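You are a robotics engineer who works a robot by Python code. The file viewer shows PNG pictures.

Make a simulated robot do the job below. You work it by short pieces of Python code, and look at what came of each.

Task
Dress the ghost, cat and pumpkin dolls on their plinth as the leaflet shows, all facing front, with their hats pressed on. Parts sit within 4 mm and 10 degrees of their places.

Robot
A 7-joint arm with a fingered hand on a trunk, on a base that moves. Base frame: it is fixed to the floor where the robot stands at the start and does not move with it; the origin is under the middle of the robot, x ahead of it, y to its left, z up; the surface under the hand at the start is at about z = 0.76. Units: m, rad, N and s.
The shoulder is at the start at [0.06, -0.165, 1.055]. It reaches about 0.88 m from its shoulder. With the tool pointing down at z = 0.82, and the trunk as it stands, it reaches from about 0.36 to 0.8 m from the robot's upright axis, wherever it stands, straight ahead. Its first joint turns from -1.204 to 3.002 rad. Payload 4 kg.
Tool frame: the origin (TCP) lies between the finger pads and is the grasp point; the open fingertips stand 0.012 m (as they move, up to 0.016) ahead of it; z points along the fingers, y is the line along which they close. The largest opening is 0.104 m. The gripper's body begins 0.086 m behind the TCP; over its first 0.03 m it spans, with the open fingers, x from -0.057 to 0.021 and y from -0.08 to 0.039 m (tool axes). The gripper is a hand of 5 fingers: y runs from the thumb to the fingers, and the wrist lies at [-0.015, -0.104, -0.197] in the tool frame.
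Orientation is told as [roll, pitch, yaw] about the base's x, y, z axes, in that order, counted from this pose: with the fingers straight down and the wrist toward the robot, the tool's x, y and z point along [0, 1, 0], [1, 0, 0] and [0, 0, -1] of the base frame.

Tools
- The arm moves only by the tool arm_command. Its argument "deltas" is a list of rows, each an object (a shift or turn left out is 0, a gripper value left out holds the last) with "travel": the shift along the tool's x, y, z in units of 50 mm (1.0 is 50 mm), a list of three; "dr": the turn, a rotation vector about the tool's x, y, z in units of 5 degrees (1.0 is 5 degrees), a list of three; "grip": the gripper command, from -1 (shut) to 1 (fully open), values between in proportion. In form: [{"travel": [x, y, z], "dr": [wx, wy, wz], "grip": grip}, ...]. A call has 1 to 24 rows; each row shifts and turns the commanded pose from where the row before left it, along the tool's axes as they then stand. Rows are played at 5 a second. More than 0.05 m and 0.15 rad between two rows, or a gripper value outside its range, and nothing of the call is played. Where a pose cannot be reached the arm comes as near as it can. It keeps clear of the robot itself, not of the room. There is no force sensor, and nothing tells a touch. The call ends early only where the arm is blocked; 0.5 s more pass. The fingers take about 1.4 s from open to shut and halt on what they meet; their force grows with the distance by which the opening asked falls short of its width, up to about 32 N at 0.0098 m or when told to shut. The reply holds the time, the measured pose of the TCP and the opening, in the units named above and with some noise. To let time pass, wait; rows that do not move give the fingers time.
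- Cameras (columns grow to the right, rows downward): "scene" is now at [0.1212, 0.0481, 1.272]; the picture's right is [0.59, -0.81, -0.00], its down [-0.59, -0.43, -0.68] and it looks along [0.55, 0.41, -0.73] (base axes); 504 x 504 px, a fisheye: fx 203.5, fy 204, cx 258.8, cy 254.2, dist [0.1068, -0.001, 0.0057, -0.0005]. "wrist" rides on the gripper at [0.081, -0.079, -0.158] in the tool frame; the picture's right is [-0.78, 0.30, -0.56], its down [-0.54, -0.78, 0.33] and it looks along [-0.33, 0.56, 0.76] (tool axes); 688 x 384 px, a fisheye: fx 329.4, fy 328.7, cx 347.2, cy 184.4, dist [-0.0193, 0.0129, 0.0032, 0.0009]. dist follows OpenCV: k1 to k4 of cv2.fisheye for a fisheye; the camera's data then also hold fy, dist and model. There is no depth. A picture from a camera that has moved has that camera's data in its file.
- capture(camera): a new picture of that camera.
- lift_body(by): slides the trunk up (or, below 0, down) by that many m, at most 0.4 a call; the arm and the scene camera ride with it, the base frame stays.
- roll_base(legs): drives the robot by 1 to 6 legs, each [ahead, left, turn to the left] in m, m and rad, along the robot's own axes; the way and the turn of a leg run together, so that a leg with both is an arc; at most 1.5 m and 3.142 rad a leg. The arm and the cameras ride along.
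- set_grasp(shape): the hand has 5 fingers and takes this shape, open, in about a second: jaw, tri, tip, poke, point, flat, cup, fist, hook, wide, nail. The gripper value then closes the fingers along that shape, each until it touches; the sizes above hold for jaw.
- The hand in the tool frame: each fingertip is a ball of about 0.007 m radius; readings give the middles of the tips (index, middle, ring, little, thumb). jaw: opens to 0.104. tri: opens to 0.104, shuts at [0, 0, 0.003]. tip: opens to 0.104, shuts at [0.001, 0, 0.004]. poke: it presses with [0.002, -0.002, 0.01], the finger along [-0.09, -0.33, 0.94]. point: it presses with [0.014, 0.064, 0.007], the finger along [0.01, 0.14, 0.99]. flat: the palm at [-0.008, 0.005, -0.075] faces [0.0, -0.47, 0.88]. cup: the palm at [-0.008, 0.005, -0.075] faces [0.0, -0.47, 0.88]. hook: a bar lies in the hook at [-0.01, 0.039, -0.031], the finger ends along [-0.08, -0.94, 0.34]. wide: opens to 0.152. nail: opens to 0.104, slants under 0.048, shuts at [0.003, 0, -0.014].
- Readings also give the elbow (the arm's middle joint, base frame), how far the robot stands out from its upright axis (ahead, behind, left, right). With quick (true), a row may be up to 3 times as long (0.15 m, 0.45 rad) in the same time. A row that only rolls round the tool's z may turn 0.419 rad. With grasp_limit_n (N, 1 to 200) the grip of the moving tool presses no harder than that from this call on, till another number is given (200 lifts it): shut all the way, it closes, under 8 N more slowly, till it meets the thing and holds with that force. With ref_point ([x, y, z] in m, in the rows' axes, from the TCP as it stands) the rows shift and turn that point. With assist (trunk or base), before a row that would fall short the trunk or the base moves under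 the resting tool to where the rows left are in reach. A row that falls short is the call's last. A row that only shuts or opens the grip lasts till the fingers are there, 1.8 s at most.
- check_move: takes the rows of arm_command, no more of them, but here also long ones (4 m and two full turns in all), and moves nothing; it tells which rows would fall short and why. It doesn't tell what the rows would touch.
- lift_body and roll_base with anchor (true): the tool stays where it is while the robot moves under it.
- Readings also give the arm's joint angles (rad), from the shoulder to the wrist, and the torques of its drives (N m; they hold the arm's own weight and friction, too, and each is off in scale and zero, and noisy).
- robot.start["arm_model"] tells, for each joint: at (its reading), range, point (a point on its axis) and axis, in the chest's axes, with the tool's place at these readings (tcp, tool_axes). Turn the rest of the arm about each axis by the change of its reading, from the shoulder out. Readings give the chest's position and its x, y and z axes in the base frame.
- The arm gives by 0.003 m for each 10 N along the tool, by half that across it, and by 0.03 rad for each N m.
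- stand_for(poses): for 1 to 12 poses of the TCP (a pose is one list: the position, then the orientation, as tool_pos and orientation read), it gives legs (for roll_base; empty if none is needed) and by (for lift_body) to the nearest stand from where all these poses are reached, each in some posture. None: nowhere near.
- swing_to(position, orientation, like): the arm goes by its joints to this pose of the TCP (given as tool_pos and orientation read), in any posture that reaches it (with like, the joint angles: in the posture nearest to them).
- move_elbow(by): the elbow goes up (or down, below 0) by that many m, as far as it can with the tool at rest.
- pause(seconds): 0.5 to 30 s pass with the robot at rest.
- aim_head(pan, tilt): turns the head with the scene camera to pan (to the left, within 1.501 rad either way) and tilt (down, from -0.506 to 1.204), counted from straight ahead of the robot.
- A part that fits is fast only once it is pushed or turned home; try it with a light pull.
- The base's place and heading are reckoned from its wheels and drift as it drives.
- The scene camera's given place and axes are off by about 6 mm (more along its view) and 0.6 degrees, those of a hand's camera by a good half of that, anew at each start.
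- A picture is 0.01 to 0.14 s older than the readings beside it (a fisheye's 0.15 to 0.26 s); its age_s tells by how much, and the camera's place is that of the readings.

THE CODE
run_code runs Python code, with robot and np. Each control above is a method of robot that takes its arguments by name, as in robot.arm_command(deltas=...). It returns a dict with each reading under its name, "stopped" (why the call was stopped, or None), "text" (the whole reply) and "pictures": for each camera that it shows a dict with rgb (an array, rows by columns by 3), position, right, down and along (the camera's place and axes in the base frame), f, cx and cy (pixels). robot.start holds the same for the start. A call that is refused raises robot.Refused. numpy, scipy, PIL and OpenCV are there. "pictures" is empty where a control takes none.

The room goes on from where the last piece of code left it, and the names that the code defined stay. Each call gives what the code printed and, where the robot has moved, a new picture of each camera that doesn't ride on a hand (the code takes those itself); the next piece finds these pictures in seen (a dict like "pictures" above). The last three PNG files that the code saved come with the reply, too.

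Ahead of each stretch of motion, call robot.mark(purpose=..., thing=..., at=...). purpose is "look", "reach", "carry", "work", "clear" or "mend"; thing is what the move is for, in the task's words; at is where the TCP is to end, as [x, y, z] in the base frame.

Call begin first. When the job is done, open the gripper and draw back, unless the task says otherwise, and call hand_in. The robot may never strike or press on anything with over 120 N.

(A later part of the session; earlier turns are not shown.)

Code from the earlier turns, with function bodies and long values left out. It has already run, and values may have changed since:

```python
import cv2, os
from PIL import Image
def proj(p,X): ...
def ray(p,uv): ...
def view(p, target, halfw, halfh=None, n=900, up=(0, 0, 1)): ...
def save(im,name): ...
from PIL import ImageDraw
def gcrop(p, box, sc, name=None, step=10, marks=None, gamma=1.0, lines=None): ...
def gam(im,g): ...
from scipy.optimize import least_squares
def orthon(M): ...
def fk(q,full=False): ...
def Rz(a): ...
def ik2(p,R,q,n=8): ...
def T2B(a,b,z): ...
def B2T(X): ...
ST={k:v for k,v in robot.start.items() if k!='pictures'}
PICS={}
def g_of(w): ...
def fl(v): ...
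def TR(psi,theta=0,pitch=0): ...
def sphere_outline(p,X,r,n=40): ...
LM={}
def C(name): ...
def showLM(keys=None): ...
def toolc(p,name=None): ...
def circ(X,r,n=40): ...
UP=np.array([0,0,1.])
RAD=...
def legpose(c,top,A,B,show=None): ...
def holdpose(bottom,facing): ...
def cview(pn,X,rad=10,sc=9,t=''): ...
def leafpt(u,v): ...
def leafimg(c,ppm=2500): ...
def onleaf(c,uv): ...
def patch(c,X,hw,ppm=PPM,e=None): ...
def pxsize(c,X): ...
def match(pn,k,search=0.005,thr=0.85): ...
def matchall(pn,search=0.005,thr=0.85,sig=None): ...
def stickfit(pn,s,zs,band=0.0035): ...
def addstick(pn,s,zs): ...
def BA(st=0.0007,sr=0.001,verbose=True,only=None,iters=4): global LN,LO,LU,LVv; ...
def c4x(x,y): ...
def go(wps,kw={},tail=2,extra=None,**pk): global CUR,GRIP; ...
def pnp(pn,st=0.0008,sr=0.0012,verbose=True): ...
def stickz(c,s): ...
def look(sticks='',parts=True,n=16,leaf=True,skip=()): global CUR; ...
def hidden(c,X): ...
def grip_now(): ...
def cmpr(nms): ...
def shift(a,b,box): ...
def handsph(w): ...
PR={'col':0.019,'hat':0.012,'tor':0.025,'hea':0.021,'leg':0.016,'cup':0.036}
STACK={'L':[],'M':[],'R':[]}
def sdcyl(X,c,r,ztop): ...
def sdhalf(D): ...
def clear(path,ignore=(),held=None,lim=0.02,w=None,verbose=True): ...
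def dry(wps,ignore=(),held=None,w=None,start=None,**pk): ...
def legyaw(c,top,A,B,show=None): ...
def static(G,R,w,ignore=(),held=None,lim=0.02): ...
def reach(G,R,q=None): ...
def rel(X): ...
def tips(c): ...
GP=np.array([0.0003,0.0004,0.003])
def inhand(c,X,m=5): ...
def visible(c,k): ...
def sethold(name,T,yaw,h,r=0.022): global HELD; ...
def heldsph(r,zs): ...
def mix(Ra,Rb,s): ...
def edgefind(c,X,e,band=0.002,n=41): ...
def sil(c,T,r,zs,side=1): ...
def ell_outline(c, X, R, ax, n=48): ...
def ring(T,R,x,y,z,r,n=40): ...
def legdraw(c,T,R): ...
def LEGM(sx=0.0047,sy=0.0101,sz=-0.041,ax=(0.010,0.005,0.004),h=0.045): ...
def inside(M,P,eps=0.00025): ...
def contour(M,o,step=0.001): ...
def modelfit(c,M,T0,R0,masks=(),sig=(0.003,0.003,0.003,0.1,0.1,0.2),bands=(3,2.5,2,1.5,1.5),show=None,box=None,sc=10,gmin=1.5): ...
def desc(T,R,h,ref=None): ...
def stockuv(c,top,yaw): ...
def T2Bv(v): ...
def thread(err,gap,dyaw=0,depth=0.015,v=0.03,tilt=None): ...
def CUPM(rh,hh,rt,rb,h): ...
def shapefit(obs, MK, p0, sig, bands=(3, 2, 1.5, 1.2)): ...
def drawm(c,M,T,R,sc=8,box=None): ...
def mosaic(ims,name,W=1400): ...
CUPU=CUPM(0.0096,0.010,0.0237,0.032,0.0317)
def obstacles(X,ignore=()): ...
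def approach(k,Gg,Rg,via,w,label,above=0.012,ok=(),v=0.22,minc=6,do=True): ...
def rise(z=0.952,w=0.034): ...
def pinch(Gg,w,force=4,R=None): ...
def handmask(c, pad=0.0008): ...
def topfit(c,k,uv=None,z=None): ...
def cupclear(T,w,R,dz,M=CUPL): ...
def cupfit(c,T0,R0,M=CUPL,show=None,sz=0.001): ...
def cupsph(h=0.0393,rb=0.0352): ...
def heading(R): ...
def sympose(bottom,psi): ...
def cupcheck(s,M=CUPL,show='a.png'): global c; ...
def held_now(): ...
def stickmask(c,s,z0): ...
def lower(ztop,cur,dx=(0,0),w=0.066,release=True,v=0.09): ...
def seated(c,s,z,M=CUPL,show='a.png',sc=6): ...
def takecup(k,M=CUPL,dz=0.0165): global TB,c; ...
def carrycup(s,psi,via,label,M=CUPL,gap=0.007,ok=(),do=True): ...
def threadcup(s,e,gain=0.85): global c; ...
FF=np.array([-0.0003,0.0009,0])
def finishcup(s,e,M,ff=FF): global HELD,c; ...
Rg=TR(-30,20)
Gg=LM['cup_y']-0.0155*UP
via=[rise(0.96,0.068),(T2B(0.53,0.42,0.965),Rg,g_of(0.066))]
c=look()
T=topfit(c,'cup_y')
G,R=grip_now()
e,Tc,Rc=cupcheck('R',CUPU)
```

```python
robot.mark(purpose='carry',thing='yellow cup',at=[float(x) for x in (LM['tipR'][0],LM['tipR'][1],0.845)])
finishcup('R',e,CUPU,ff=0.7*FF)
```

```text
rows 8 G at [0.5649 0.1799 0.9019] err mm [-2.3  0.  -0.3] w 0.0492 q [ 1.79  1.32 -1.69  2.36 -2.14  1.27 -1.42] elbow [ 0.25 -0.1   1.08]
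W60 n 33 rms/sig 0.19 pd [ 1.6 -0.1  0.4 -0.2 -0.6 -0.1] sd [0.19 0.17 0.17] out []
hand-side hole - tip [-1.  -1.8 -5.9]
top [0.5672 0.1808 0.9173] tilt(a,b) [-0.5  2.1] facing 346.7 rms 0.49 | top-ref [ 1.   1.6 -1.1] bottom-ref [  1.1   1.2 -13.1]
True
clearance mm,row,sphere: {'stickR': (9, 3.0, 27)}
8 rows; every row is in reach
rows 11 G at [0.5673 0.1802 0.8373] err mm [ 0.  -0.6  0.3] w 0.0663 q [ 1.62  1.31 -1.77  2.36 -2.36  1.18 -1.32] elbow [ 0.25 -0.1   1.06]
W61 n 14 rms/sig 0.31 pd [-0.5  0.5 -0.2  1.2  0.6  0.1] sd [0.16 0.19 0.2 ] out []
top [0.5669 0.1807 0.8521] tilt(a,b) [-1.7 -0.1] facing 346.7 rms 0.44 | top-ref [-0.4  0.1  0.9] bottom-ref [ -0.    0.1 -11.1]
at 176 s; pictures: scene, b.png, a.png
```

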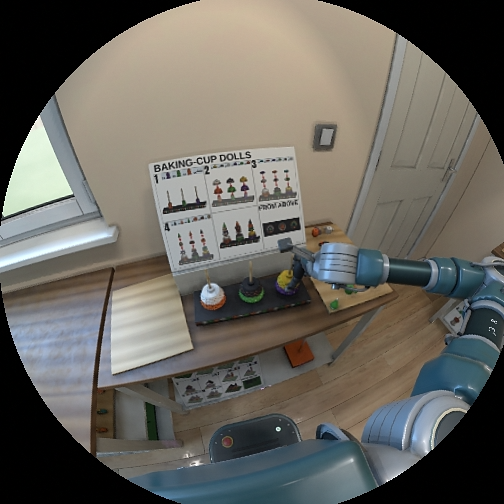

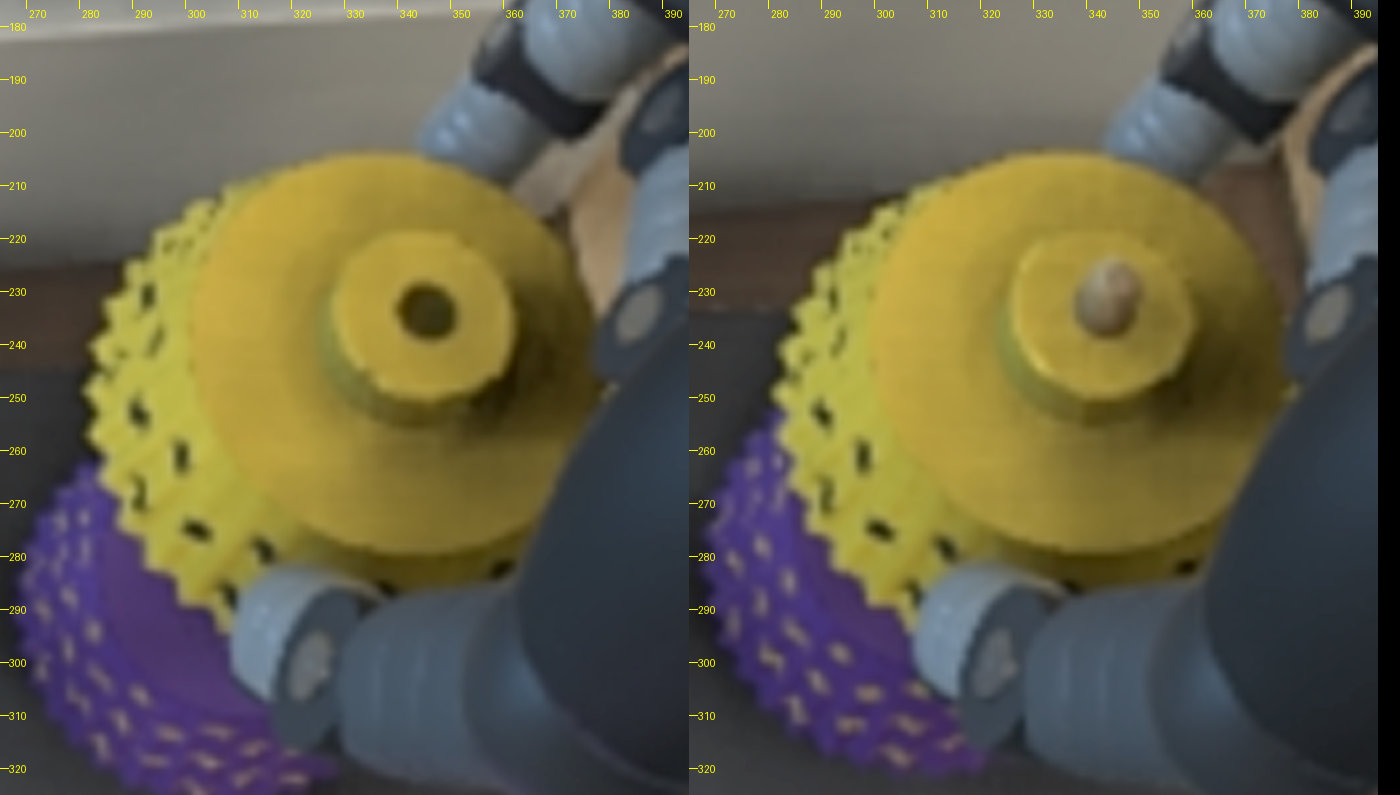

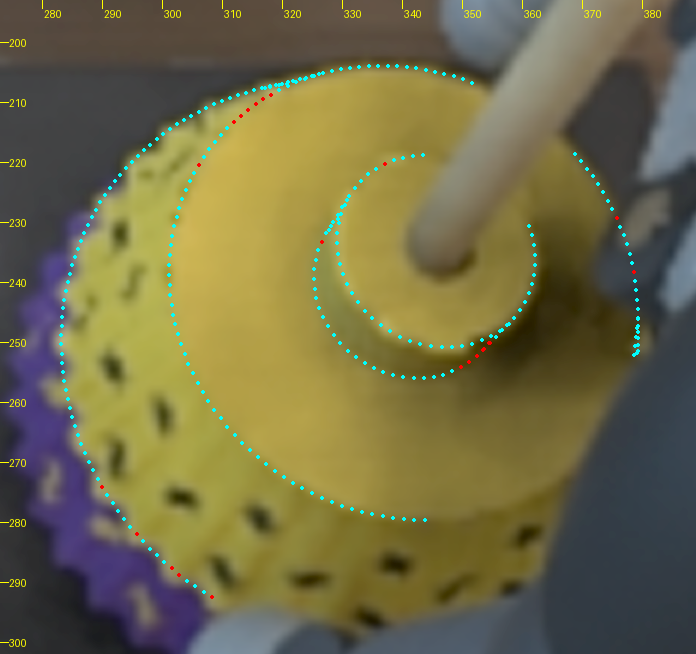

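```python
showLM()
```

```text
baseL [0.5739 0.4004 0.7819] [0.4 0.4 1.2]
baseM [0.5706 0.2905 0.7819] [0.3 0.3 1.2]
baseR [0.5673 0.1806 0.7819] [0.4 0.3 1.2]
col_o [0.6042 0.0418 0.7764] [0.4 0.4 0.9]
col_p [ 0.6036 -0.0596  0.7764] [0.4 0.4 0.9]
col_t [ 0.6849 -0.1158  0.7764] [0.6 0.4 0.9]
cup_g [0.4787 0.6551 0.8066] [0.5 0.5 0.9]
cup_k [0.6729 0.5912 0.799 ] [0.5 0.4 0.9]
cup_o [0.6644 0.6825 0.8067] [0.6 0.5 0.9]
cup_p [0.5704 0.6668 0.8066] [0.5 0.5 0.9]
cup_w [0.5884 0.5581 0.7991] [0.4 0.5 0.9]
cup_y [0.4947 0.5423 0.799 ] [0.5 0.5 0.9]
hat_g [0.4752 0.062  0.8056] [0.4 0.4 0.9]
hat_k [ 0.6633 -0.0321  0.8056] [0.5 0.4 0.9]
hat_o [ 0.5511 -0.0876  0.8056] [0.4 0.4 0.9]
head_k [0.8157 0.0255 0.7975] [0.6 0.4 0.9]
head_o [ 0.8025 -0.0358  0.7975] [0.6 0.4 0.9]
head_w [ 0.5076 -0.1149  0.7975] [0.5 0.5 0.9]
leg_g [0.7649 0.0449 0.8134] [0.5 0.4 0.9]
leg_o [0.7012 0.0255 0.8134] [0.4 0.4 0.9]
leg_p [ 0.5916 -0.1396  0.8134] [0.5 0.5 0.9]
lf0 [0.6842 0.2209 0.9022] [0.3 0.3 0.8]
lf1 [0.691  0.0979 0.9021] [0.4 0.3 0.8]
lf10 [0.7327 0.109  0.9756] [0.4 0.3 0.8]
lf11 [0.7387 0.2207 0.9967] [0.4 0.3 0.8]
lf12 [0.7437 0.1045 0.9941] [0.4 0.3 0.8]
lf13 [0.7488 0.2032 1.0124] [0.4 0.3 0.8]
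lf14 [0.7502 0.1634 1.0111] [0.4 0.3 0.8]
lf15 [0.7514 0.126  1.0095] [0.4 0.4 0.8]
lf16 [0.74   0.2389 1.0005] [0.4 0.3 0.8]
lf17 [0.7352 0.354  1.0034] [0.4 0.3 0.8]
lf18 [0.7413 0.3362 1.0124] [0.4 0.3 0.8]
lf19 [0.7431 0.2981 1.0117] [0.4 0.3 0.8]
lf2 [0.7104 0.0996 0.9358] [0.4 0.3 0.8]
lf20 [0.7451 0.26   1.0115] [0.4 0.3 0.8]
lf21 [0.7361 0.3765 1.0071] [0.4 0.3 0.8]
lf22 [0.7398 0.395  1.0153] [0.4 0.3 0.8]
lf23 [0.7167 0.4094 0.9768] [0.4 0.3 0.8]
lf24 [0.7179 0.3899 0.9768] [0.4 0.3 0.8]
lf25 [0.719  0.3712 0.9771] [0.4 0.3 0.8]
lf26 [0.7042 0.3331 0.9477] [0.3 0.3 0.8]
lf27 [0.7059 0.2957 0.947 ] [0.3 0.3 0.8]
lf28 [0.7073 0.258  0.9459] [0.3 0.3 0.8]
lf29 [0.6967 0.3324 0.9348] [0.3 0.3 0.8]
lf3 [0.7032 0.221  0.9353] [0.4 0.3 0.8]
lf30 [0.6999 0.2957 0.9367] [0.3 0.3 0.8]
lf31 [0.7019 0.2583 0.9365] [0.3 0.3 0.8]
lf32 [0.6855 0.3327 0.9154] [0.3 0.3 0.8]
lf33 [0.6874 0.2944 0.9149] [0.3 0.3 0.8]
lf34 [0.6888 0.2559 0.9136] [0.3 0.3 0.8]
lf35 [0.677  0.3504 0.9024] [0.3 0.3 0.8]
lf36 [0.6806 0.2381 0.8975] [0.3 0.3 0.8]
lf37 [0.6961 0.4296 0.9429] [0.4 0.3 0.8]
lf38 [0.6985 0.3987 0.9441] [0.4 0.3 0.8]
lf39 [0.6854 0.4297 0.9243] [0.4 0.3 0.8]
lf4 [0.6951 0.2002 0.919 ] [0.4 0.3 0.8]
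lf40 [0.6865 0.3989 0.9234] [0.4 0.3 0.8]
lf41 [0.6623 0.3816 0.8798] [0.3 0.3 0.8]
lf42 [0.6712 0.4306 0.9   ] [0.4 0.3 0.8]
lf43 [0.6725 0.3955 0.8988] [0.3 0.3 0.8]
lf5 [0.6974 0.1605 0.9192] [0.4 0.3 0.8]
lf6 [0.6991 0.1217 0.9185] [0.4 0.3 0.8]
lf7 [0.7263 0.222  0.9752] [0.4 0.3 0.8]
lf8 [0.7282 0.1881 0.9753] [0.4 0.3 0.8]
lf9 [0.7306 0.1555 0.9763] [0.4 0.3 0.8]
plBL [0.6293 0.4585 0.7819] [0.8 1.  1.2]
plBR [0.6197 0.1205 0.7819] [0.9 0.8 1.2]
plFL [0.5215 0.4608 0.7819] [0.6 0.7 1.2]
plFR [0.5127 0.1229 0.7819] [0.7 0.7 1.2]
tipL [0.5739 0.4004 0.9239] [0.3 0.4 0.9]
tipM [0.5706 0.2905 0.9239] [0.3 0.3 0.9]
tipR [0.5673 0.1806 0.9239] [0.3 0.3 0.9]
tor_g [ 0.5105 -0.0145  0.7915] [0.4 0.4 0.9]
tor_k [ 0.7213 -0.04    0.7915] [0.5 0.4 0.9]
tor_w [ 0.8085 -0.1051  0.7916] [0.6 0.5 0.9]
trayBL [0.8622 0.0835 0.7645] [2.  1.5 1.8]
trayFL [0.4602 0.0824 0.7644] [0.7 0.7 1.8]
trayFR [ 0.4625 -0.18    0.7644] [2.  1.8 1.8]
at 176 s; pictures: none, as the robot has not moved
```

```python
print(GP, RAD, STACK)
names=[n for n in PICS if n[0]=='W']
for k in ['tor_g','tor_k','tor_w']:
    L=[]
    for n in names:
        c_=C(n); u=proj(c_,LM[k]); d=np.linalg.norm(c_['position']-LM[k])
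        if 10<u[0]<678 and 10<u[1]<374 and (LM[k]-c_['position'])@c_['along']>0 and not inhand(c_,LM[k],5): L.append((round(d,3),n))
    print(k,sorted(L)[:12])
```

```text
[0.0003 0.0004 0.003 ] {'col': (0.0033, False), 'hat': (0.0038, True), 'tor': (0.0033, False), 'hea': (0.0033, False), 'leg': (0.0033, False), 'cup': (0.0033, False)} {'L': [(0.036, 0.812), (0.033, 0.828), (0.028, 0.8415), (0.01, 0.8515)], 'M': [(0.036, 0.812), (0.033, 0.828), (0.028, 0.8415), (0.01, 0.8515)], 'R': [(0.036, 0.812), (0.033, 0.828), (0.028, 0.8415), (0.01, 0.8515)]}
tor_g [(np.float64(0.378), 'W0'), (np.float64(0.378), 'W1'), (np.float64(0.379), 'W2'), (np.float64(0.531), 'W16'), (np.float64(0.537), 'W51'), (np.float64(0.567), 'W50'), (np.float64(0.602), 'W15'), (np.float64(0.603), 'W14'), (np.float64(0.618), 'W13'), (np.float64(0.644), 'W58'), (np.float64(0.646), 'W57'), (np.float64(0.673), 'W48')]
tor_k [(np.float64(0.281), 'W5'), (np.float64(0.284), 'W4c'), (np.float64(0.287), 'W4'), (np.float64(0.33), 'W3'), (np.float64(0.406), 'W10'), (np.float64(0.408), 'W41'), (np.float64(0.417), 'W61'), (np.float64(0.426), 'W9'), (np.float64(0.461), 'W0'), (np.float64(0.461), 'W1'), (np.float64(0.462), 'W2'), (np.float64(0.489), 'W36')]
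tor_w [(np.float64(0.343), 'W5'), (np.float64(0.346), 'W4c'), (np.float64(0.348), 'W4'), (np.float64(0.385), 'W3'), (np.float64(0.499), 'W10'), (np.float64(0.502), 'W41'), (np.float64(0.51), 'W61'), (np.float64(0.516), 'W9'), (np.float64(0.53), 'W0'), (np.float64(0.531), 'W1'), (np.float64(0.531), 'W2'), (np.float64(0.54), 'W40')]
at 176 s; pictures: none, as the robot has not moved
```

```python
def pv2(n,k,hw=0.032,N=340,dz=-0.012,g=0.7):
    c_=C(n); im=view(c_,LM[k]+dz*UP,hw,n=N); im=(255*(im/255.)**g).astype(np.uint8); I=Image.fromarray(im); d=B2T(c_['position']-LM[k])
    ImageDraw.Draw(I).text((3,3),'%s %s az %.0f el %.0f d %.2f'%(k,n,np.degrees(np.arctan2(d[1],d[0])),np.degrees(np.arctan2(d[2],np.hypot(d[0],d[1]))),np.linalg.norm(d)),fill=(255,255,0)); return np.array(I)
ims=[pv2(n,'tor_g') for n in ['W0','W2','W16','W51']]+[pv2(n,'tor_k') for n in ['W5','W4c','W3','W61']]+[pv2(n,'tor_w') for n in ['W5','W4c','W3','W0']]
mosaic(ims,'a.png')
save(gam(PICS['W61']['rgb'],0.8) if False else PICS['W61']['rgb'],'b.png')
save(PICS['W5']['rgb'],'c.png')
```

```text
at 176 s; pictures: a.png, b.png, c.png
```

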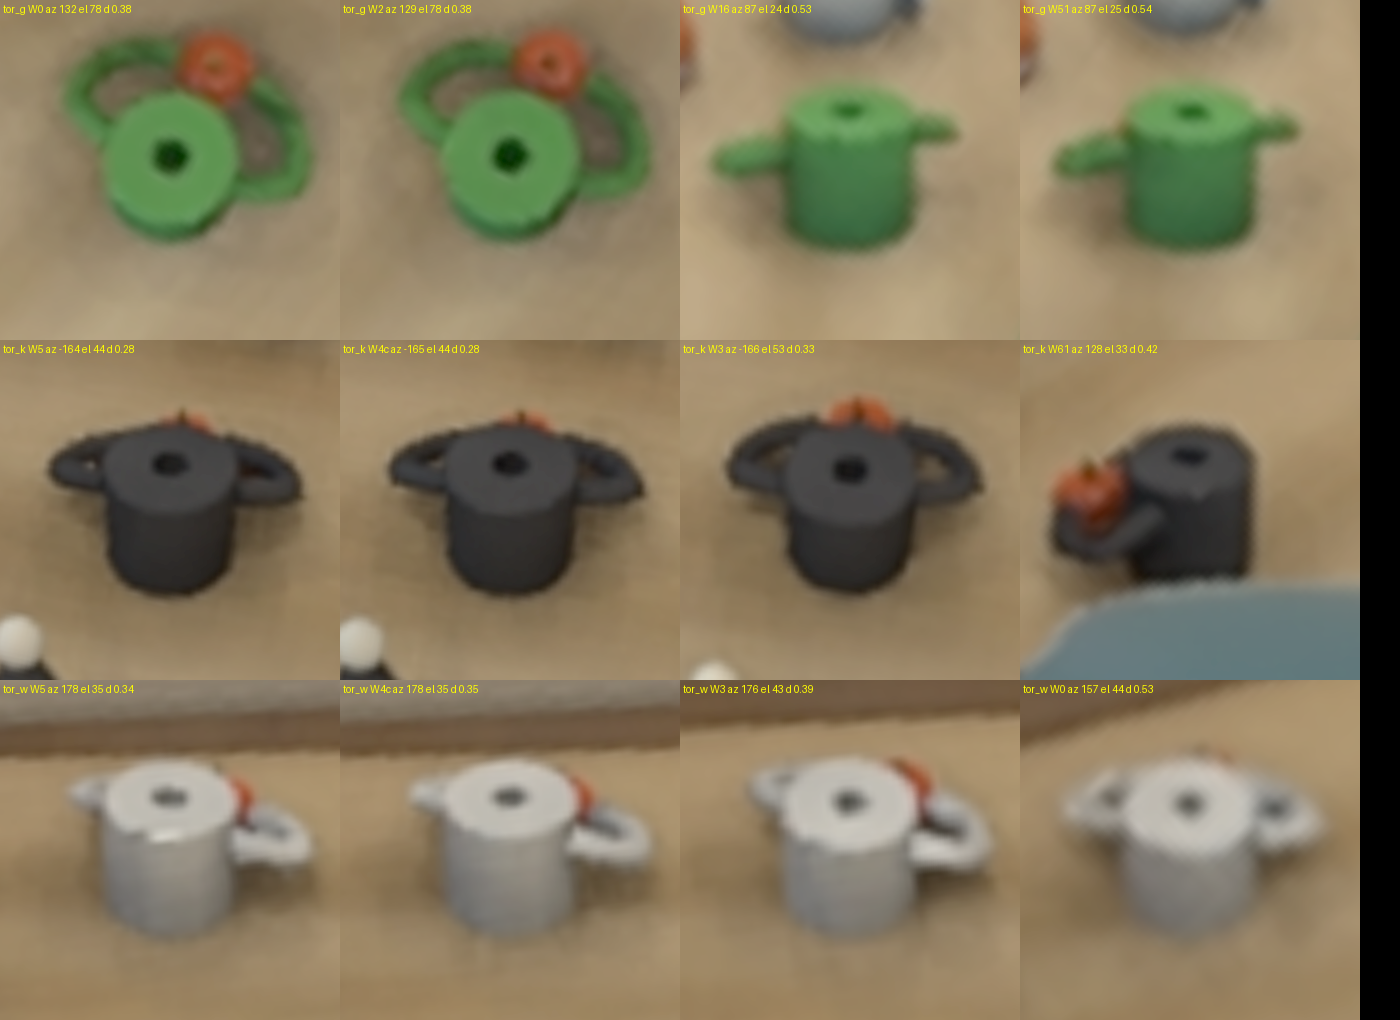

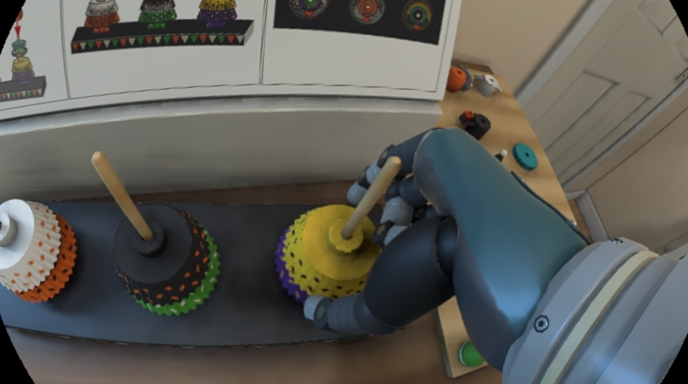

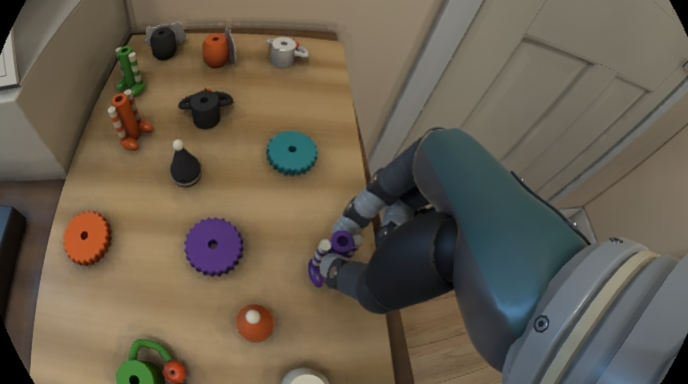

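```python
def sdseg(P,A,B):
    A=np.array(A);B=np.array(B); t=np.clip(((P-A)@(B-A))/((B-A)@(B-A)),0,1); return np.linalg.norm(P-A-t[...,None]*(B-A),axis=-1)
def raydist_seg(o,D,A,B,n=14):
    S=np.array(A)+np.linspace(0,1,n)[:,None]*(np.array(B)-np.array(A)); V=S-o; t=D@V.T; d=np.sqrt(np.maximum((V**2).sum(1)-t**2,0)); j=d.argmin(-1); return np.take_along_axis(d,j[...,None],-1)[...,0],np.take_along_axis(t,j[...,None],-1)[...,0]
def raycyl(o,D,r,h):
    # signed min distance of ray to cylinder, by sampling
    t0=-(D@o)[...,None]+np.linspace(-0.035,0.035,141); P=o+t0[...,None]*D[...,None,:]
    dr=np.hypot(P[...,0],P[...,1])-r; dz=np.abs(P[...,2]+h/2)-h/2; sd=np.minimum(np.maximum(dr,dz),0)+np.hypot(np.maximum(dr,0),np.maximum(dz,0))
    j=sd.argmin(-1); hit=(sd<0).argmax(-1); j=np.where(sd.min(-1)<0,hit,j); return sd.min(-1),np.take_along_axis(t0,j[...,None],-1)[...,0]
TP0=np.array([12.2,24.5, 18.8,-10.5,6.3,5.5, 2.6, 0,11,-6, 3,23,-9, 13,19,-11, 19,6,-12])
def torrender(o,D,p,px):
    p=np.array(p)*1e-3; sc,tc=raycyl(o,D,p[0],p[1]); body=sc; tb=np.where(sc<px,tc,9)
    K=p[7:].reshape(-1,3)
    for s in (1,-1):
        Q=K*[1,s,1]
        for A,B in zip(Q[:-1],Q[1:]):
            d,t=raydist_seg(o,D,A,B); d=d-p[6]; body=np.minimum(body,d); tb=np.where(d<px,np.minimum(tb,t-np.sqrt(np.maximum(-d*(d+2*p[6]),0))),tb)
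    ax=np.array([1,1,p[4]/p[5]]); oo=(o-[p[2],0,p[3]])*ax; DD=D*ax; DD=DD/np.linalg.norm(DD,axis=-1,keepdims=True); tp=-(DD@oo); dp=np.sqrt(np.maximum(oo@oo-tp**2,0))-p[4]
    tp=-(D@(o-[p[2],0,p[3]]))-np.sqrt(np.maximum(-dp*(dp+2*p[4]),0))
    ab=1/(1+np.exp(np.clip(body/px*2.5,-30,30))); ap=1/(1+np.exp(np.clip(dp/px*2.5,-30,30))); front=tp<tb
    return np.where(front,ab*(1-ap),ab),np.where(front,ap,ap*(1-ab))
def torobs(n,k,col,T=None,hw=0.033,masks=()):
    c_=C(n); T=LM[k] if T is None else T; u=proj(c_,T-0.012*UP); d=np.linalg.norm(T-c_['position']); px=d/329; m=hw/px; st=max(1,int(m/24))
    U,V=np.meshgrid(np.arange(int(u[0]-m),int(u[0]+m),st),np.arange(int(u[1]-m),int(u[1]+m),st)); ok=(U>=0)&(U<688)&(V>=0)&(V<384)&(np.hypot(U-u[0],V-u[1])<m); U,V=U[ok],V[ok]
    if len(masks):
        ok=np.array([all(cv2.pointPolygonTest(np.array(mm,np.float32),(float(a),float(b)),True)<-1 for mm in masks) for a,b in zip(U,V)]); U,V=U[ok],V[ok]
    I=c_['rgb'][V,U].astype(float)+6; D=np.array([ray(c_,(a,b)) for a,b in zip(U,V)]); D=D/np.linalg.norm(D,axis=-1,keepdims=True)
    return dict(c=c_,n=n,k=k,T=T,D=D,I=I,U=U,V=V,px=px,col=col)
for n,k in [('W0','tor_g'),('W5','tor_k'),('W5','tor_w'),('W61','tor_k')]:
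    c_=C(n); u=proj(c_,LM[k]-0.015*UP).astype(int); print(n,k,c_['rgb'][u[1],u[0]],c_['rgb'][u[1]+20,u[0]])
```

```text
W0 tor_g [36 69 26] [123 106  78]
W5 tor_k [29 27 26] [100  80  54]
W5 tor_w [122 115 103] [118  95  63]
W61 tor_k [19 18 19] [68 88 90]
at 176 s; pictures: none, as the robot has not moved
```

```python
def torres(ob,T,yaw,p,W=None,R=None,ret=False):
    Rm=Rz(np.radians(yaw+13.3)) if R is None else R@Rz(np.radians(yaw+13.3))
    ab,ap=torrender(Rm.T@(ob['c']['position']-T),ob['D']@Rm,p,ob['px']*0.8)
    A=np.c_[ab,ap,1-ab-ap]; I=ob['I']; pr=np.array([[0,0,0],[0,1,0],[0,0,0]])*0.5
    col=np.linalg.lstsq(np.vstack([A,pr]),np.vstack([I,pr@np.tile([150,55,30.],(3,1))]),rcond=None)[0]; E=I-A@col
    if ret: return ab,ap,E,col
    e=E@ob['W']; return (e/(1+(e**2).sum(1,keepdims=True)/6)**0.25).ravel()
def whiten(ob,T,yaw,p,R=None):
    E=torres(ob,T,yaw,p,R=R,ret=True)[2]; w,v=np.linalg.eigh(E.T@E/len(E)); ob['W']=v/np.sqrt(w+2)
def tordraw(ob,T,yaw,p,R=None,N=340):
    c_=ob['c']; Rm=Rz(np.radians(yaw+13.3)) if R is None else R@Rz(np.radians(yaw+13.3)); u=proj(c_,T-0.012*UP); m=0.032/ob['px']; box=np.array([u[0]-m,u[1]-m,u[0]+m,u[1]+m]).astype(int); sc=N/(box[2]-box[0])
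    im=gcrop(c_,box,sc,gamma=0.7,step=0); H,W_=im.shape[:2]; U,V=np.meshgrid(np.arange(0,W_,3)/sc+box[0],np.arange(0,H,3)/sc+box[1]); D=ray(c_,np.stack([U,V],-1))
    ab,ap=torrender(Rm.T@(c_['position']-T),D@Rm,p,0.0002); im=np.ascontiguousarray(im)
    for a,colr in ((ab,(0,255,255)),(ap,(255,255,0))):
        cs,_=cv2.findContours((cv2.resize(a,(a.shape[1]*3,a.shape[0]*3))>0.5).astype(np.uint8),cv2.RETR_LIST,cv2.CHAIN_APPROX_NONE)
        for cc in cs: cv2.polylines(im,[cc-1],True,colr,1)
    return im
obs=[torobs(n,k,None) for n,k in [('W0','tor_g'),('W2','tor_g'),('W16','tor_g'),('W5','tor_k'),('W3','tor_k'),('W5','tor_w'),('W3','tor_w')]]
yw={'tor_g':-75,'tor_k':5,'tor_w':-40}; p=TP0.copy(); ks=list(yw); off=np.zeros((len(obs),2))
import time; t0=time.time()
def Tof(ob,o2):
    c_=ob['c']; return ob['T']+o2[0]*1e-3*np.array(c_['right'])+o2[1]*1e-3*np.array(c_['down'])
sigp=np.r_[0.6,1.5,2,2,1,1,0.5, 1.5,0.01,3, 4,4,4, 4,4,4, 3,0.01,3]
for it in range(2):
    for ob,o2 in zip(obs,off): whiten(ob,Tof(ob,o2),yw[ob['k']],p)
    def f(x):
        y=dict(zip(ks,x[19:22])); return np.concatenate([torres(ob,Tof(ob,o2),y[ob['k']],x[:19]) for ob,o2 in zip(obs,x[22:].reshape(-1,2))]+[(x[:19]-TP0)/sigp*3,x[22:]*5])
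    def jac(x):
        y=dict(zip(ks,x[19:22])); J=[]
        for i,ob in enumerate(obs):
            idx=list(range(19))+[19+ks.index(ob['k']),22+2*i,23+2*i]; g=lambda z:torres(ob,Tof(ob,z[22+2*i:24+2*i]),z[19+ks.index(ob['k'])],z[:19]); r0=g(x); Ji=np.zeros((len(r0),len(x)))
            for j in idx: z=x.copy(); z[j]+=0.05; Ji[:,j]=(g(z)-r0)/0.05
            J.append(Ji)
        Pm=np.zeros((19+2*len(obs),len(x))); Pm[:19,:19]=np.diag(3/sigp); Pm[19:,22:]=5*np.eye(2*len(obs)); return np.vstack(J+[Pm])
    x=least_squares(f,np.r_[p,[yw[k] for k in ks],off.ravel()],jac=jac,max_nfev=6).x; p=x[:19]; yw=dict(zip(ks,x[19:22])); off=x[22:].reshape(-1,2); print(p.round(1),yw,off.round(1).tolist(),time.time()-t0)
TP=p.copy()
ob8=torobs('W61','tor_k',None)
mosaic([tordraw(ob,Tof(ob,o2),yw[ob['k']],p) for ob,o2 in zip(obs,off)]+[tordraw(ob8,ob8['T'],yw['tor_k'],p)],'a.png')
```

```text
[ 12.5  23.6  21.7 -13.7   7.1   5.1   3.3  -1.2  11.   -4.6   5.3  21.3  -9.5  15.6  19.  -13.5  21.5   6.  -14.7] {'tor_g': np.float64(-71.97285541762493), 'tor_k': np.float64(7.791244324098168), 'tor_w': np.float64(-32.67330193779813)} [[0.4, -0.1], [0.5, -0.1], [-0.0, -0.3], [0.2, 0.6], [-0.0, 0.4], [-0.2, 0.0], [-0.3, 0.2]] 36.86271023750305
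[ 12.6  23.2  21.7 -13.9   7.2   5.2   3.4  -1.5  11.   -4.3   5.6  21.3  -9.3  16.1  18.8 -13.8  21.8   6.  -14.8] {'tor_g': np.float64(-71.47790109371576), 'tor_k': np.float64(8.104091408063539), 'tor_w': np.float64(-31.700169095669278)} [[0.5, -0.0], [0.6, -0.1], [-0.1, -0.2], [0.3, 0.7], [-0.0, 0.5], [-0.2, 0.1], [-0.3, 0.2]] 64.73898005485535
at 176 s; pictures: a.png
```

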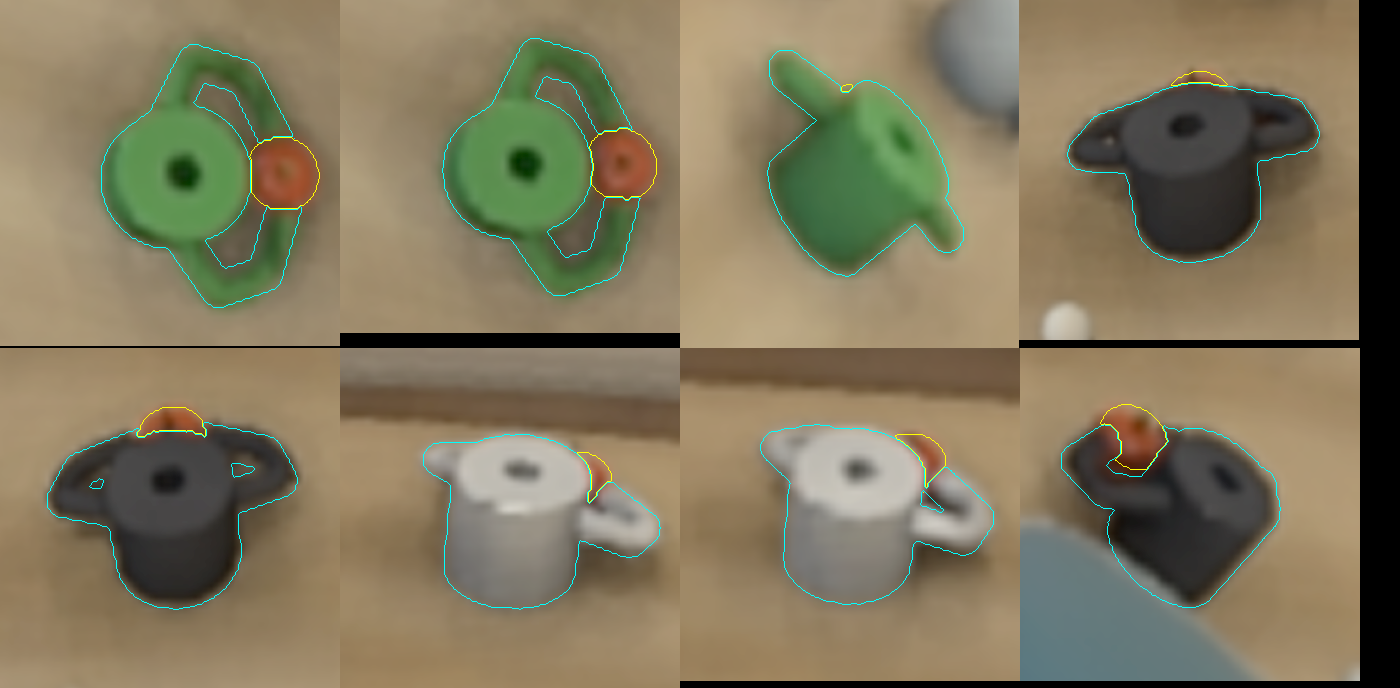

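```python
L=[]
for n,p_ in PICS.items():
    if n[0]=='W' and 'st' in p_ and 'fingertips' in p_['st']: L.append((p_['st']['width'],n,np.array(p_['st']['fingertips'])))
last=-1
for w,n,ft in sorted(L,key=lambda x:x[0]):
    if w-last>0.002: print(n,w,(ft*1e3).round(0).astype(int).tolist()); last=w
```

```text
W23 0.0061 [[1, 10, 4], [-9, -3, -55], [-25, -5, -62], [-37, -6, -68], [2, -14, 3]]
W7 0.0098 [[1, 10, 4], [-8, -3, -57], [-25, -6, -64], [-38, -6, -69], [1, -15, 3]]
W14 0.02 [[1, 13, 2], [-7, -3, -54], [-24, -6, -62], [-36, -7, -66], [1, -15, 3]]
W12 0.0228 [[0, 16, 4], [-10, -4, -51], [-26, -7, -59], [-36, -7, -65], [1, -20, 3]]
W29 0.0281 [[0, 19, 2], [-8, -5, -54], [-26, -6, -61], [-36, -7, -67], [0, -20, 2]]
W18 0.0302 [[0, 24, 4], [-9, -4, -47], [-25, -6, -56], [-37, -8, -62], [-1, -24, 3]]
W16 0.0324 [[-1, 24, 3], [-10, -4, -48], [-25, -7, -55], [-36, -8, -62], [0, -24, 4]]
W24 0.0346 [[1, 24, 4], [-10, -4, -48], [-25, -7, -55], [-36, -8, -62], [0, -24, 2]]
W25 0.0367 [[0, 25, 4], [-9, -3, -47], [-25, -7, -55], [-36, -8, -62], [0, -26, 3]]
W11 0.0416 [[0, 29, 4], [-8, -4, -47], [-25, -7, -55], [-36, -8, -62], [0, -30, 3]]
W55 0.0466 [[0, 30, 4], [-9, -4, -54], [-24, -5, -62], [-37, -7, -67], [0, -35, 3]]
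W53 0.0489 [[0, 30, 4], [-9, -4, -50], [-24, -7, -59], [-36, -8, -65], [1, -34, 3]]
W43 0.0511 [[0, 33, 4], [-9, -4, -54], [-25, -7, -62], [-36, -7, -67], [0, -34, 3]]
W31 0.0646 [[-1, 41, 5], [-9, -4, -48], [-24, -7, -56], [-37, -9, -63], [0, -42, 2]]
W42 0.0669 [[0, 41, 4], [-9, -4, -47], [-25, -7, -54], [-36, -8, -62], [0, -42, 3]]
W2 0.0988 [[0, 58, 3], [-10, -2, -43], [-25, -7, -51], [-36, -9, -57], [0, -59, 2]]
W0 0.1036 [[6, 58, 2], [-11, 59, 4], [-28, 60, 0], [-44, 57, -19], [0, -59, 2]]
at 176 s; pictures: none, as the robot has not moved
```

```python
ims=[]
for n in ['W11','W16','W23','W31','W25','W29']:
    c_=C(n); t,R=toolc(PICS[n],n); ft=np.array(PICS[n]['st']['fingertips'])@R.T+t
    ims.append(gcrop(c_,(290,170,400,320),4.2,gamma=0.7,lines=[(sphere_outline(c_,ft[0],0.007),(255,255,0)),(sphere_outline(c_,ft[4],0.007),(255,255,0))]))
mosaic(ims,'a.png')
print(robot.start['text'][:3000])
```

```text
clock: 0.0
tool_pos: [0.517, 0.0647, 1.0033]
orientation: [0.002, 0.001, -0.001]
width: 0.1036
shape: jaw
fingertips: [[0.0063, 0.0577, 0.0017], [-0.0111, 0.0588, 0.0038], [-0.0282, 0.0598, -0.0004], [-0.0435, 0.0574, -0.0191], [0.0004, -0.0592, 0.0021]]
joint angles: [1.681, 0.312, -1.246, 1.822, -2.044, 1.815, -1.777]
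joint torques: [12.39, -0.31, 8.19, -0.44, -0.96, -0.61, 0.08]
elbow: [0.3891, -0.2499, 1.0987]
trunk travel left (down, up): [-0.55, 0.36]
robot x, y, heading: [0.0043, -0.0001, -0.003]
stands out: [0.594, 0.24, 0.24, 0.319]
chest position: [0.0023, -0.0009, 1.0549]
chest axes: [[1.0, 0.0, -0.0029], [0.0, 1.0, 0.0013], [0.0029, -0.0013, 1.0]]
head pan, tilt: [0.635, 0.817]
at 176 s; pictures: a.png
```

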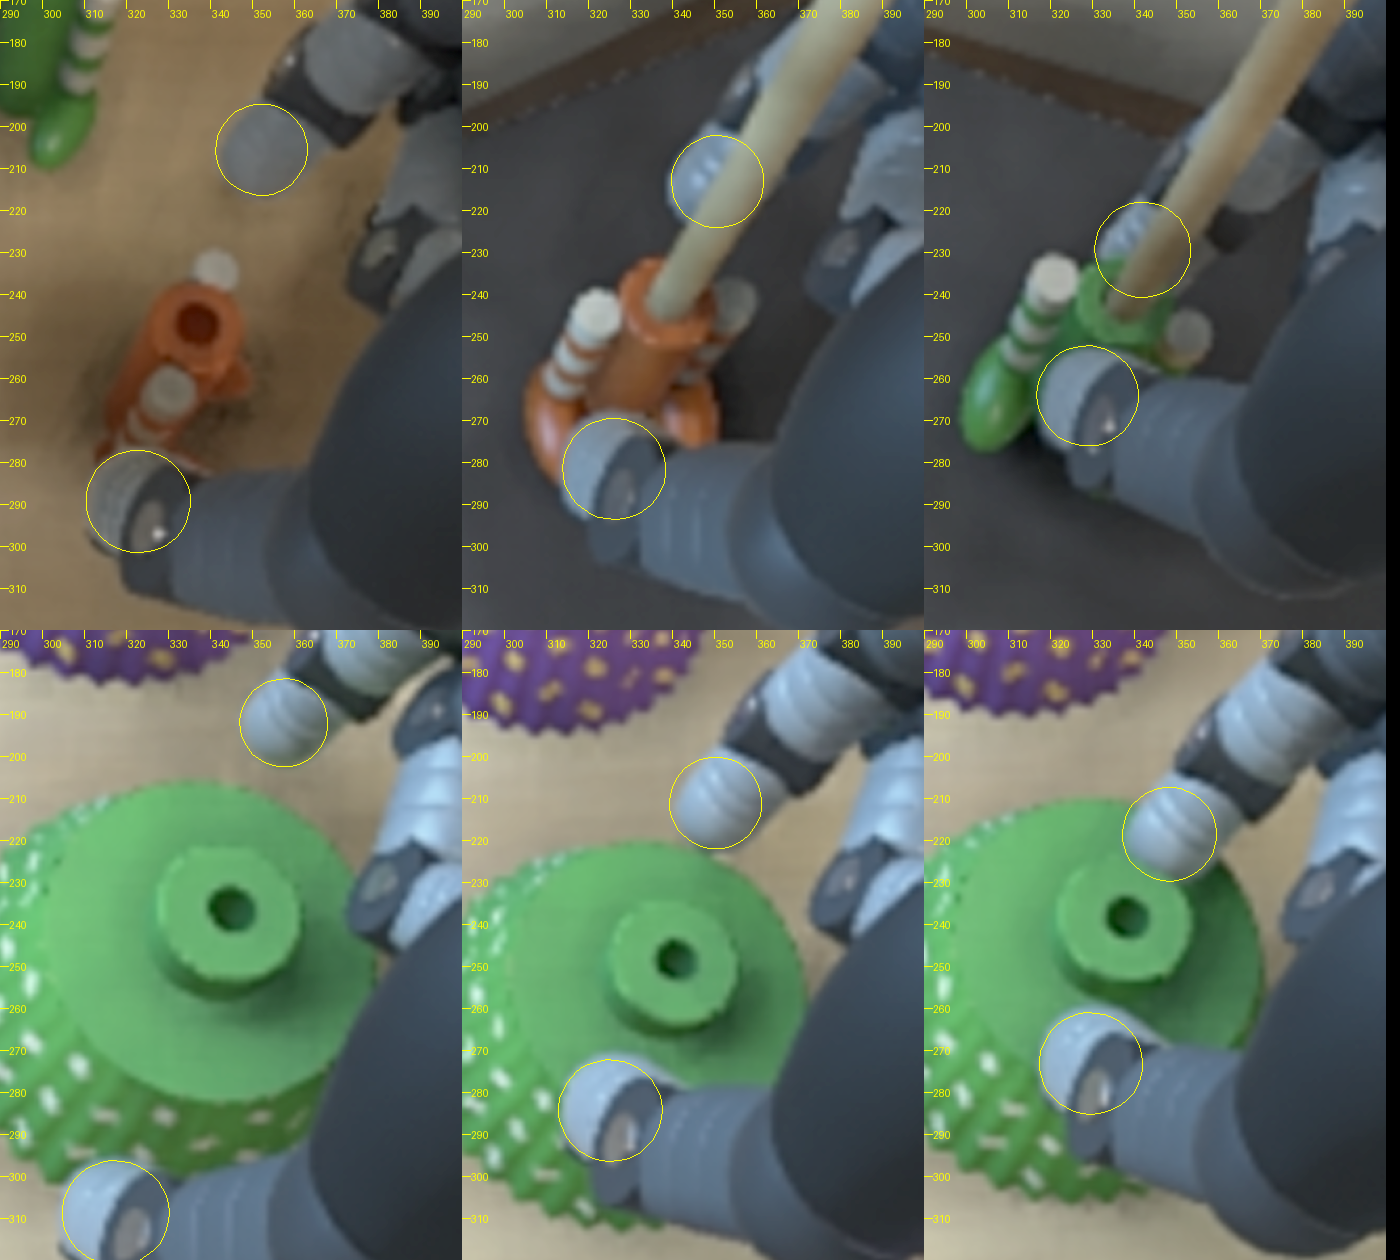

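```python
am=robot.start['arm_model']
QL=np.array(am['range'])
def chest_for(base):
    if base is None: return np.array(ST['chest position']),orthon(np.array(ST['chest axes']).T)
    return T2B(base[0],base[1],1.055+(base[3] if len(base)>3 else 0)),Rz(np.radians(13.3+base[2]))
def ikb(G,R,base,q):
    cp,ca=chest_for(base); return ik2(ca.T@(G-R@GP-cp),ca.T@R,q,25)
def prange(G,base,theta=12,psi0=-60,q=None,step=8):
    q=np.array(ST['joint angles']) if q is None else q
    for ps in np.linspace(0,psi0,6): q,e=ikb(G,TR(ps,theta),base,q)
    if e>0.002: return None
    out=[]
    for s in (-1,1):
        qq=q.copy(); ps=psi0
        while abs(ps-psi0)<330:
            q2,e=ikb(G,TR(ps+s*step,theta),base,qq)
            if e>0.002 or np.abs(q2-qq).max()>0.9: break
            qq=q2; ps+=s*step
        out.append(ps)
    return out
t0=time.time()
for base in [None,(0.11,0.22,0),(0.11,0.22,15),(0.11,0.10,0)]:
    print(base,{k:prange(LM[k]-0.003*UP,base) for k in ['tor_g','tor_k','tor_w','head_k','head_w']},{s:[prange(np.r_[LM['tip'+s][:2],z],base) for z in (0.87,0.96)] for s in 'LMR'},round(time.time()-t0))
```

```text
None {'tor_g': [-396, -4], 'tor_k': [-148, -12], 'tor_w': [-100, -28], 'head_k': [-108, -12], 'head_w': [-396, -20]} {'L': [[-308, 52], [-308, 52]], 'M': [[-308, 44], [-308, 44]], 'R': [[-316, 28], [-316, 28]]} 9
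(0.11, 0.22, 0) {'tor_g': None, 'tor_k': [-172, 12], 'tor_w': [-124, -4], 'head_k': [-116, 12], 'head_w': [-396, 4]} {'L': [[-84, 68], [-84, 68]], 'M': [[-308, 60], [-308, 60]], 'R': [[-308, 52], [-308, 52]]} 17
(0.11, 0.22, 15) {'tor_g': None, 'tor_k': [-332, 12], 'tor_w': [-140, -4], 'head_k': [-140, 12], 'head_w': None} {'L': [[-292, 68], [-140, 68]], 'M': [[-292, 60], [-292, 68]], 'R': [[-292, -28], [-292, 60]]} 27
(0.11, 0.1, 0) {'tor_g': [-300, -52], 'tor_k': [-164, 28], 'tor_w': [-124, 12], 'head_k': [-100, 20], 'head_w': None} {'L': [None, None], 'M': [[-76, 68], [-76, 68]], 'R': [[-308, 60], [-308, 60]]} 36
at 176 s; pictures: none, as the robot has not moved
```

```python
def armsph(q,base=None):
    cp,ca=chest_for(base); p,R,ps,axs=fk(q,True); ps=ps@ca.T+cp; S=[]
    for A,B,r in [(ps[1],ps[3],0.06),(ps[3],ps[4],0.06),(ps[4],ps[5],0.05),(ps[5],ps[6],0.05)]:
        for t in np.linspace(0,1,7): S.append(list(A*(1-t)+B*t)+[r])
    return np.array(S)
def armclear(q,base=None,lim=0.05):
    S=armsph(q,base); return {k:(round(float((d-S[:,3]).min())*1e3),int((d-S[:,3]).argmin())) for k,d in obstacles(S[:,:3]).items() if (d-S[:,3]).min()<lim}
def qat(G,psi,theta,base=None,pitch=0,q=None,psi0=0):
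    q=np.array(ST['joint angles']) if q is None else q
    for ps in np.linspace(psi0,psi,max(2,int(abs(psi-psi0)/10))): q,e=ikb(G,TR(ps,theta,pitch),base,q)
    return q,e
def test(G,psi,theta,w,ignore=(),base=None,pitch=0,held=None):
    q,e=qat(G,psi,theta,base,pitch); cp,ca=chest_for(base); el=B2T(fk(q,True)[2][3]@ca.T+cp)
    print('psi %d th %d e %.3f'%(psi,theta,e),q.round(2),'el',el.round(2),static(G,TR(psi,theta,pitch),w,ignore,held,lim=0.03),armclear(q,base))
for s,psi in [('R',-147),('M',-217),('L',-217),('M',-182),('R',-182)]:
    for th in (10,15,20):
        print(s,end=' '); test(np.r_[LM['tip'+s][:2],0.8725],psi,th,0.026,['table','plinth'])
for k,psi in [('tor_g',-36),('tor_k',-27),('tor_w',-67)]:
    for th in (10,15,20):
        print(k,end=' '); test(LM[k]-0.002*UP,psi,th,0.036,[k])
```

```text
R psi -147 th 10 e 0.000 [ 1.94  0.58 -2.06  1.64 -1.19  1.94  0.41] el [0.43 0.05 1.15] {'stickR': (5, 0.0, 27), 'dollR3': (16, 0.0, 0), 'dollR2': (23, 0.0, 10)} {}
R psi -147 th 15 e 0.000 [ 1.95  0.55 -2.09  1.67 -1.22  1.94  0.48] el [0.43 0.05 1.16] {'stickR': (7, 0.0, 27), 'dollR3': (16, 0.0, 0), 'dollR2': (23, 0.0, 10)} {'stickM': (48, 27)}
R psi -147 th 20 e 0.000 [ 1.97  0.52 -2.12  1.7  -1.25  1.93  0.55] el [0.43 0.06 1.16] {'stickR': (9, 0.0, 0), 'dollR3': (16, 0.0, 0), 'dollR2': (23, 0.0, 10)} {'stickM': (40, 27)}
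M psi -217 th 10 e 0.000 [ 1.7   0.56 -1.75  1.38 -0.82  1.72  1.52] el [0.45 0.05 1.09] {'stickM': (5, 0.0, 27), 'dollM3': (16, 0.0, 0), 'leaflet': (22, 0.0, 59), 'dollM2': (23, 0.0, 10)} {'leaflet': (30, 20)}
M psi -217 th 15 e 0.000 [ 1.71  0.5  -1.78  1.32 -0.8   1.78  1.55] el [0.45 0.07 1.09] {'stickM': (7, 0.0, 27), 'leaflet': (10, 0.0, 59), 'dollM3': (16, 0.0, 0), 'dollM2': (23, 0.0, 10)} {'leaflet': (18, 20)}
M psi -217 th 20 e 0.000 [ 1.71  0.45 -1.82  1.26 -0.78  1.83  1.57] el [0.46 0.09 1.09] {'leaflet': (-2, 0.0, 59), 'stickM': (9, 0.0, 0), 'dollM3': (16, 0.0, 0), 'dollM2': (23, 0.0, 10), 'stickL': (30, 0.0, 38)} {'leaflet': (6, 20)}
L psi -217 th 10 e 0.000 [ 1.68  0.3  -1.72  1.25 -0.79  1.65  1.63] el [0.48 0.13 1.09] {'stickL': (5, 0.0, 27), 'leaflet': (14, 0.0, 59), 'dollL3': (16, 0.0, 0), 'dollL2': (23, 0.0, 10)} {'leaflet': (22, 20)}
L psi -217 th 15 e 0.000 [ 1.68  0.24 -1.75  1.17 -0.77  1.72  1.65] el [0.48 0.15 1.09] {'leaflet': (2, 0.0, 59), 'stickL': (7, 0.0, 27), 'dollL3': (16, 0.0, 0), 'dollL2': (23, 0.0, 10)} {'leaflet': (10, 20)}
L psi -217 th 20 e 0.000 [ 1.68  0.19 -1.77  1.09 -0.75  1.79  1.67] el [0.49 0.17 1.09] {'leaflet': (-10, 0.0, 59), 'stickL': (9, 0.0, 0), 'dollL3': (16, 0.0, 0), 'dollL2': (23, 0.0, 10)} {'leaflet': (-2, 20)}
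M psi -182 th 10 e 0.000 [ 1.79  0.4  -1.9   1.36 -0.88  1.9   1.02] el [0.46 0.1  1.12] {'stickM': (5, 0.0, 27), 'dollM3': (16, 0.0, 0), 'dollM2': (23, 0.0, 10), 'leaflet': (25, 0.0, 59)} {'leaflet': (33, 20)}
M psi -182 th 15 e 0.000 [ 1.8   0.35 -1.93  1.34 -0.89  1.93  1.06] el [0.47 0.12 1.12] {'stickM': (7, 0.0, 27), 'dollM3': (16, 0.0, 0), 'leaflet': (21, 0.0, 59), 'dollM2': (23, 0.0, 10)} {'leaflet': (29, 20)}
M psi -182 th 20 e 0.000 [ 1.82  0.29 -1.98  1.31 -0.88  1.95  1.09] el [0.47 0.14 1.13] {'stickM': (9, 0.0, 0), 'dollM3': (16, 0.0, 0), 'leaflet': (17, 0.0, 59), 'dollM2': (23, 0.0, 10), 'stickL': (27, 0.0, 54)} {'leaflet': (25, 20)}
R psi -182 th 10 e 0.000 [ 1.84  0.63 -1.97  1.44 -0.97  1.95  0.85] el [0.43 0.03 1.12] {'stickR': (5, 0.0, 27), 'dollR3': (16, 0.0, 0), 'dollR2': (23, 0.0, 10)} {'leaflet': (41, 20)}
R psi -182 th 15 e 0.000 [ 1.87  0.58 -2.04  1.43 -0.97  1.95  0.89] el [0.43 0.05 1.13] {'stickR': (7, 0.0, 27), 'dollR3': (16, 0.0, 0), 'dollR2': (23, 0.0, 10), 'leaflet': (29, 0.0, 59)} {'leaflet': (37, 20)}
R psi -182 th 20 e 0.000 [ 1.9   0.52 -2.1   1.43 -0.97  1.95  0.92] el [0.44 0.06 1.14] {'stickR': (9, 0.0, 0), 'dollR3': (16, 0.0, 0), 'dollR2': (23, 0.0, 10), 'leaflet': (25, 0.0, 59), 'stickM': (27, 0.0, 54)} {'leaflet': (33, 20)}
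tor_g psi -36 th 10 e 0.000 [ 0.93  1.74 -1.25  2.21 -2.32  0.91 -1.66] el [ 0.12 -0.12  1.08] {'table': (15, 0.0, 10), 'head_w': (27, 0.0, 40), 'hat_o': (30, 0.0, 32)} {}
tor_g psi -36 th 15 e 0.000 [ 1.15  1.78 -1.48  2.2  -2.31  0.82 -1.67] el [ 0.1  -0.11  1.08] {'table': (15, 0.0, 10), 'head_w': (22, 0.0, 40), 'hat_o': (29, 0.0, 32)} {}
tor_g psi -36 th 20 e 0.000 [ 1.25  1.81 -1.59  2.18 -2.29  0.71 -1.68] el [ 0.09 -0.11  1.07] {'table': (15, 0.0, 10), 'head_w': (17, 0.0, 40), 'hat_o': (28, 0.0, 32)} {}
tor_k psi -27 th 10 e 0.000 [ 1.39  1.18 -1.53  1.42 -2.    0.86 -2.22] el [ 0.29 -0.09  1.03] {'hat_k': (6, 0.0, 13), 'table': (15, 0.0, 10), 'head_o': (29, 0.0, 2)} {}
tor_k psi -27 th 15 e 0.000 [ 1.19  1.2  -1.28  1.41 -1.97  0.84 -2.29] el [ 0.28 -0.09  1.01] {'hat_k': (5, 0.0, 13), 'table': (15, 0.0, 10), 'head_o': (30, 0.0, 2)} {}
tor_k psi -27 th 20 e 0.000 [ 1.21  1.22 -1.33  1.4  -1.86  0.75 -2.31] el [ 0.27 -0.09  1.01] {'hat_k': (4, 0.0, 13), 'table': (15, 0.0, 10)} {}
tor_w psi -67 th 10 e 0.000 [ 1.5   0.76 -1.71  0.77 -2.08  1.05 -1.72] el [ 0.41 -0.    1.03] {'head_o': (14, 0.0, 12), 'table': (16, 0.0, 10)} {}
tor_w psi -67 th 15 e 0.000 [ 1.48  0.83 -1.66  0.86 -2.12  1.   -1.64] el [ 0.39 -0.02  1.03] {'head_o': (14, 0.0, 12), 'table': (16, 0.0, 10)} {}
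tor_w psi -67 th 20 e 0.000 [ 1.44  0.89 -1.62  0.94 -2.16  0.95 -1.57] el [ 0.38 -0.03  1.02] {'head_o': (15, 0.0, 12), 'table': (15, 0.0, 10)} {}
at 176 s; pictures: none, as the robot has not moved
```

```python
PR['tor']=0.027
k='tor_g'; Gg=LM[k]-0.002*UP; Rg=TR(yw[k]+33,15)
G,R=grip_now(); print(B2T(G),heading(R))
via=[rise(0.948,0.05),(T2B(0.535,0.09,0.935),mix(R,Rg,0.5),g_of(0.04))]
robot.mark(purpose='clear',thing='yellow cup',at=fl(via[0][0]))
approach(k,Gg,Rg,via,0.036,'green torso',above=0.014,ok=['doll','stickR','table'],do=False)
```

```text
[0.5669 0.181  0.837 ] -27.859498475090255
clearance mm,row,sphere: {'dollR2': (3, 0.0, 0), 'dollR1': (3, 0.0, 0), 'tor_g': (4, 13.0, 10), 'dollR3': (7, 0.0, 27), 'stickR': (9, 2.7, 27), 'dollR0': (17, 0.0, 10)}
13 rows; every row is in reach
at 176 s; pictures: scene
```

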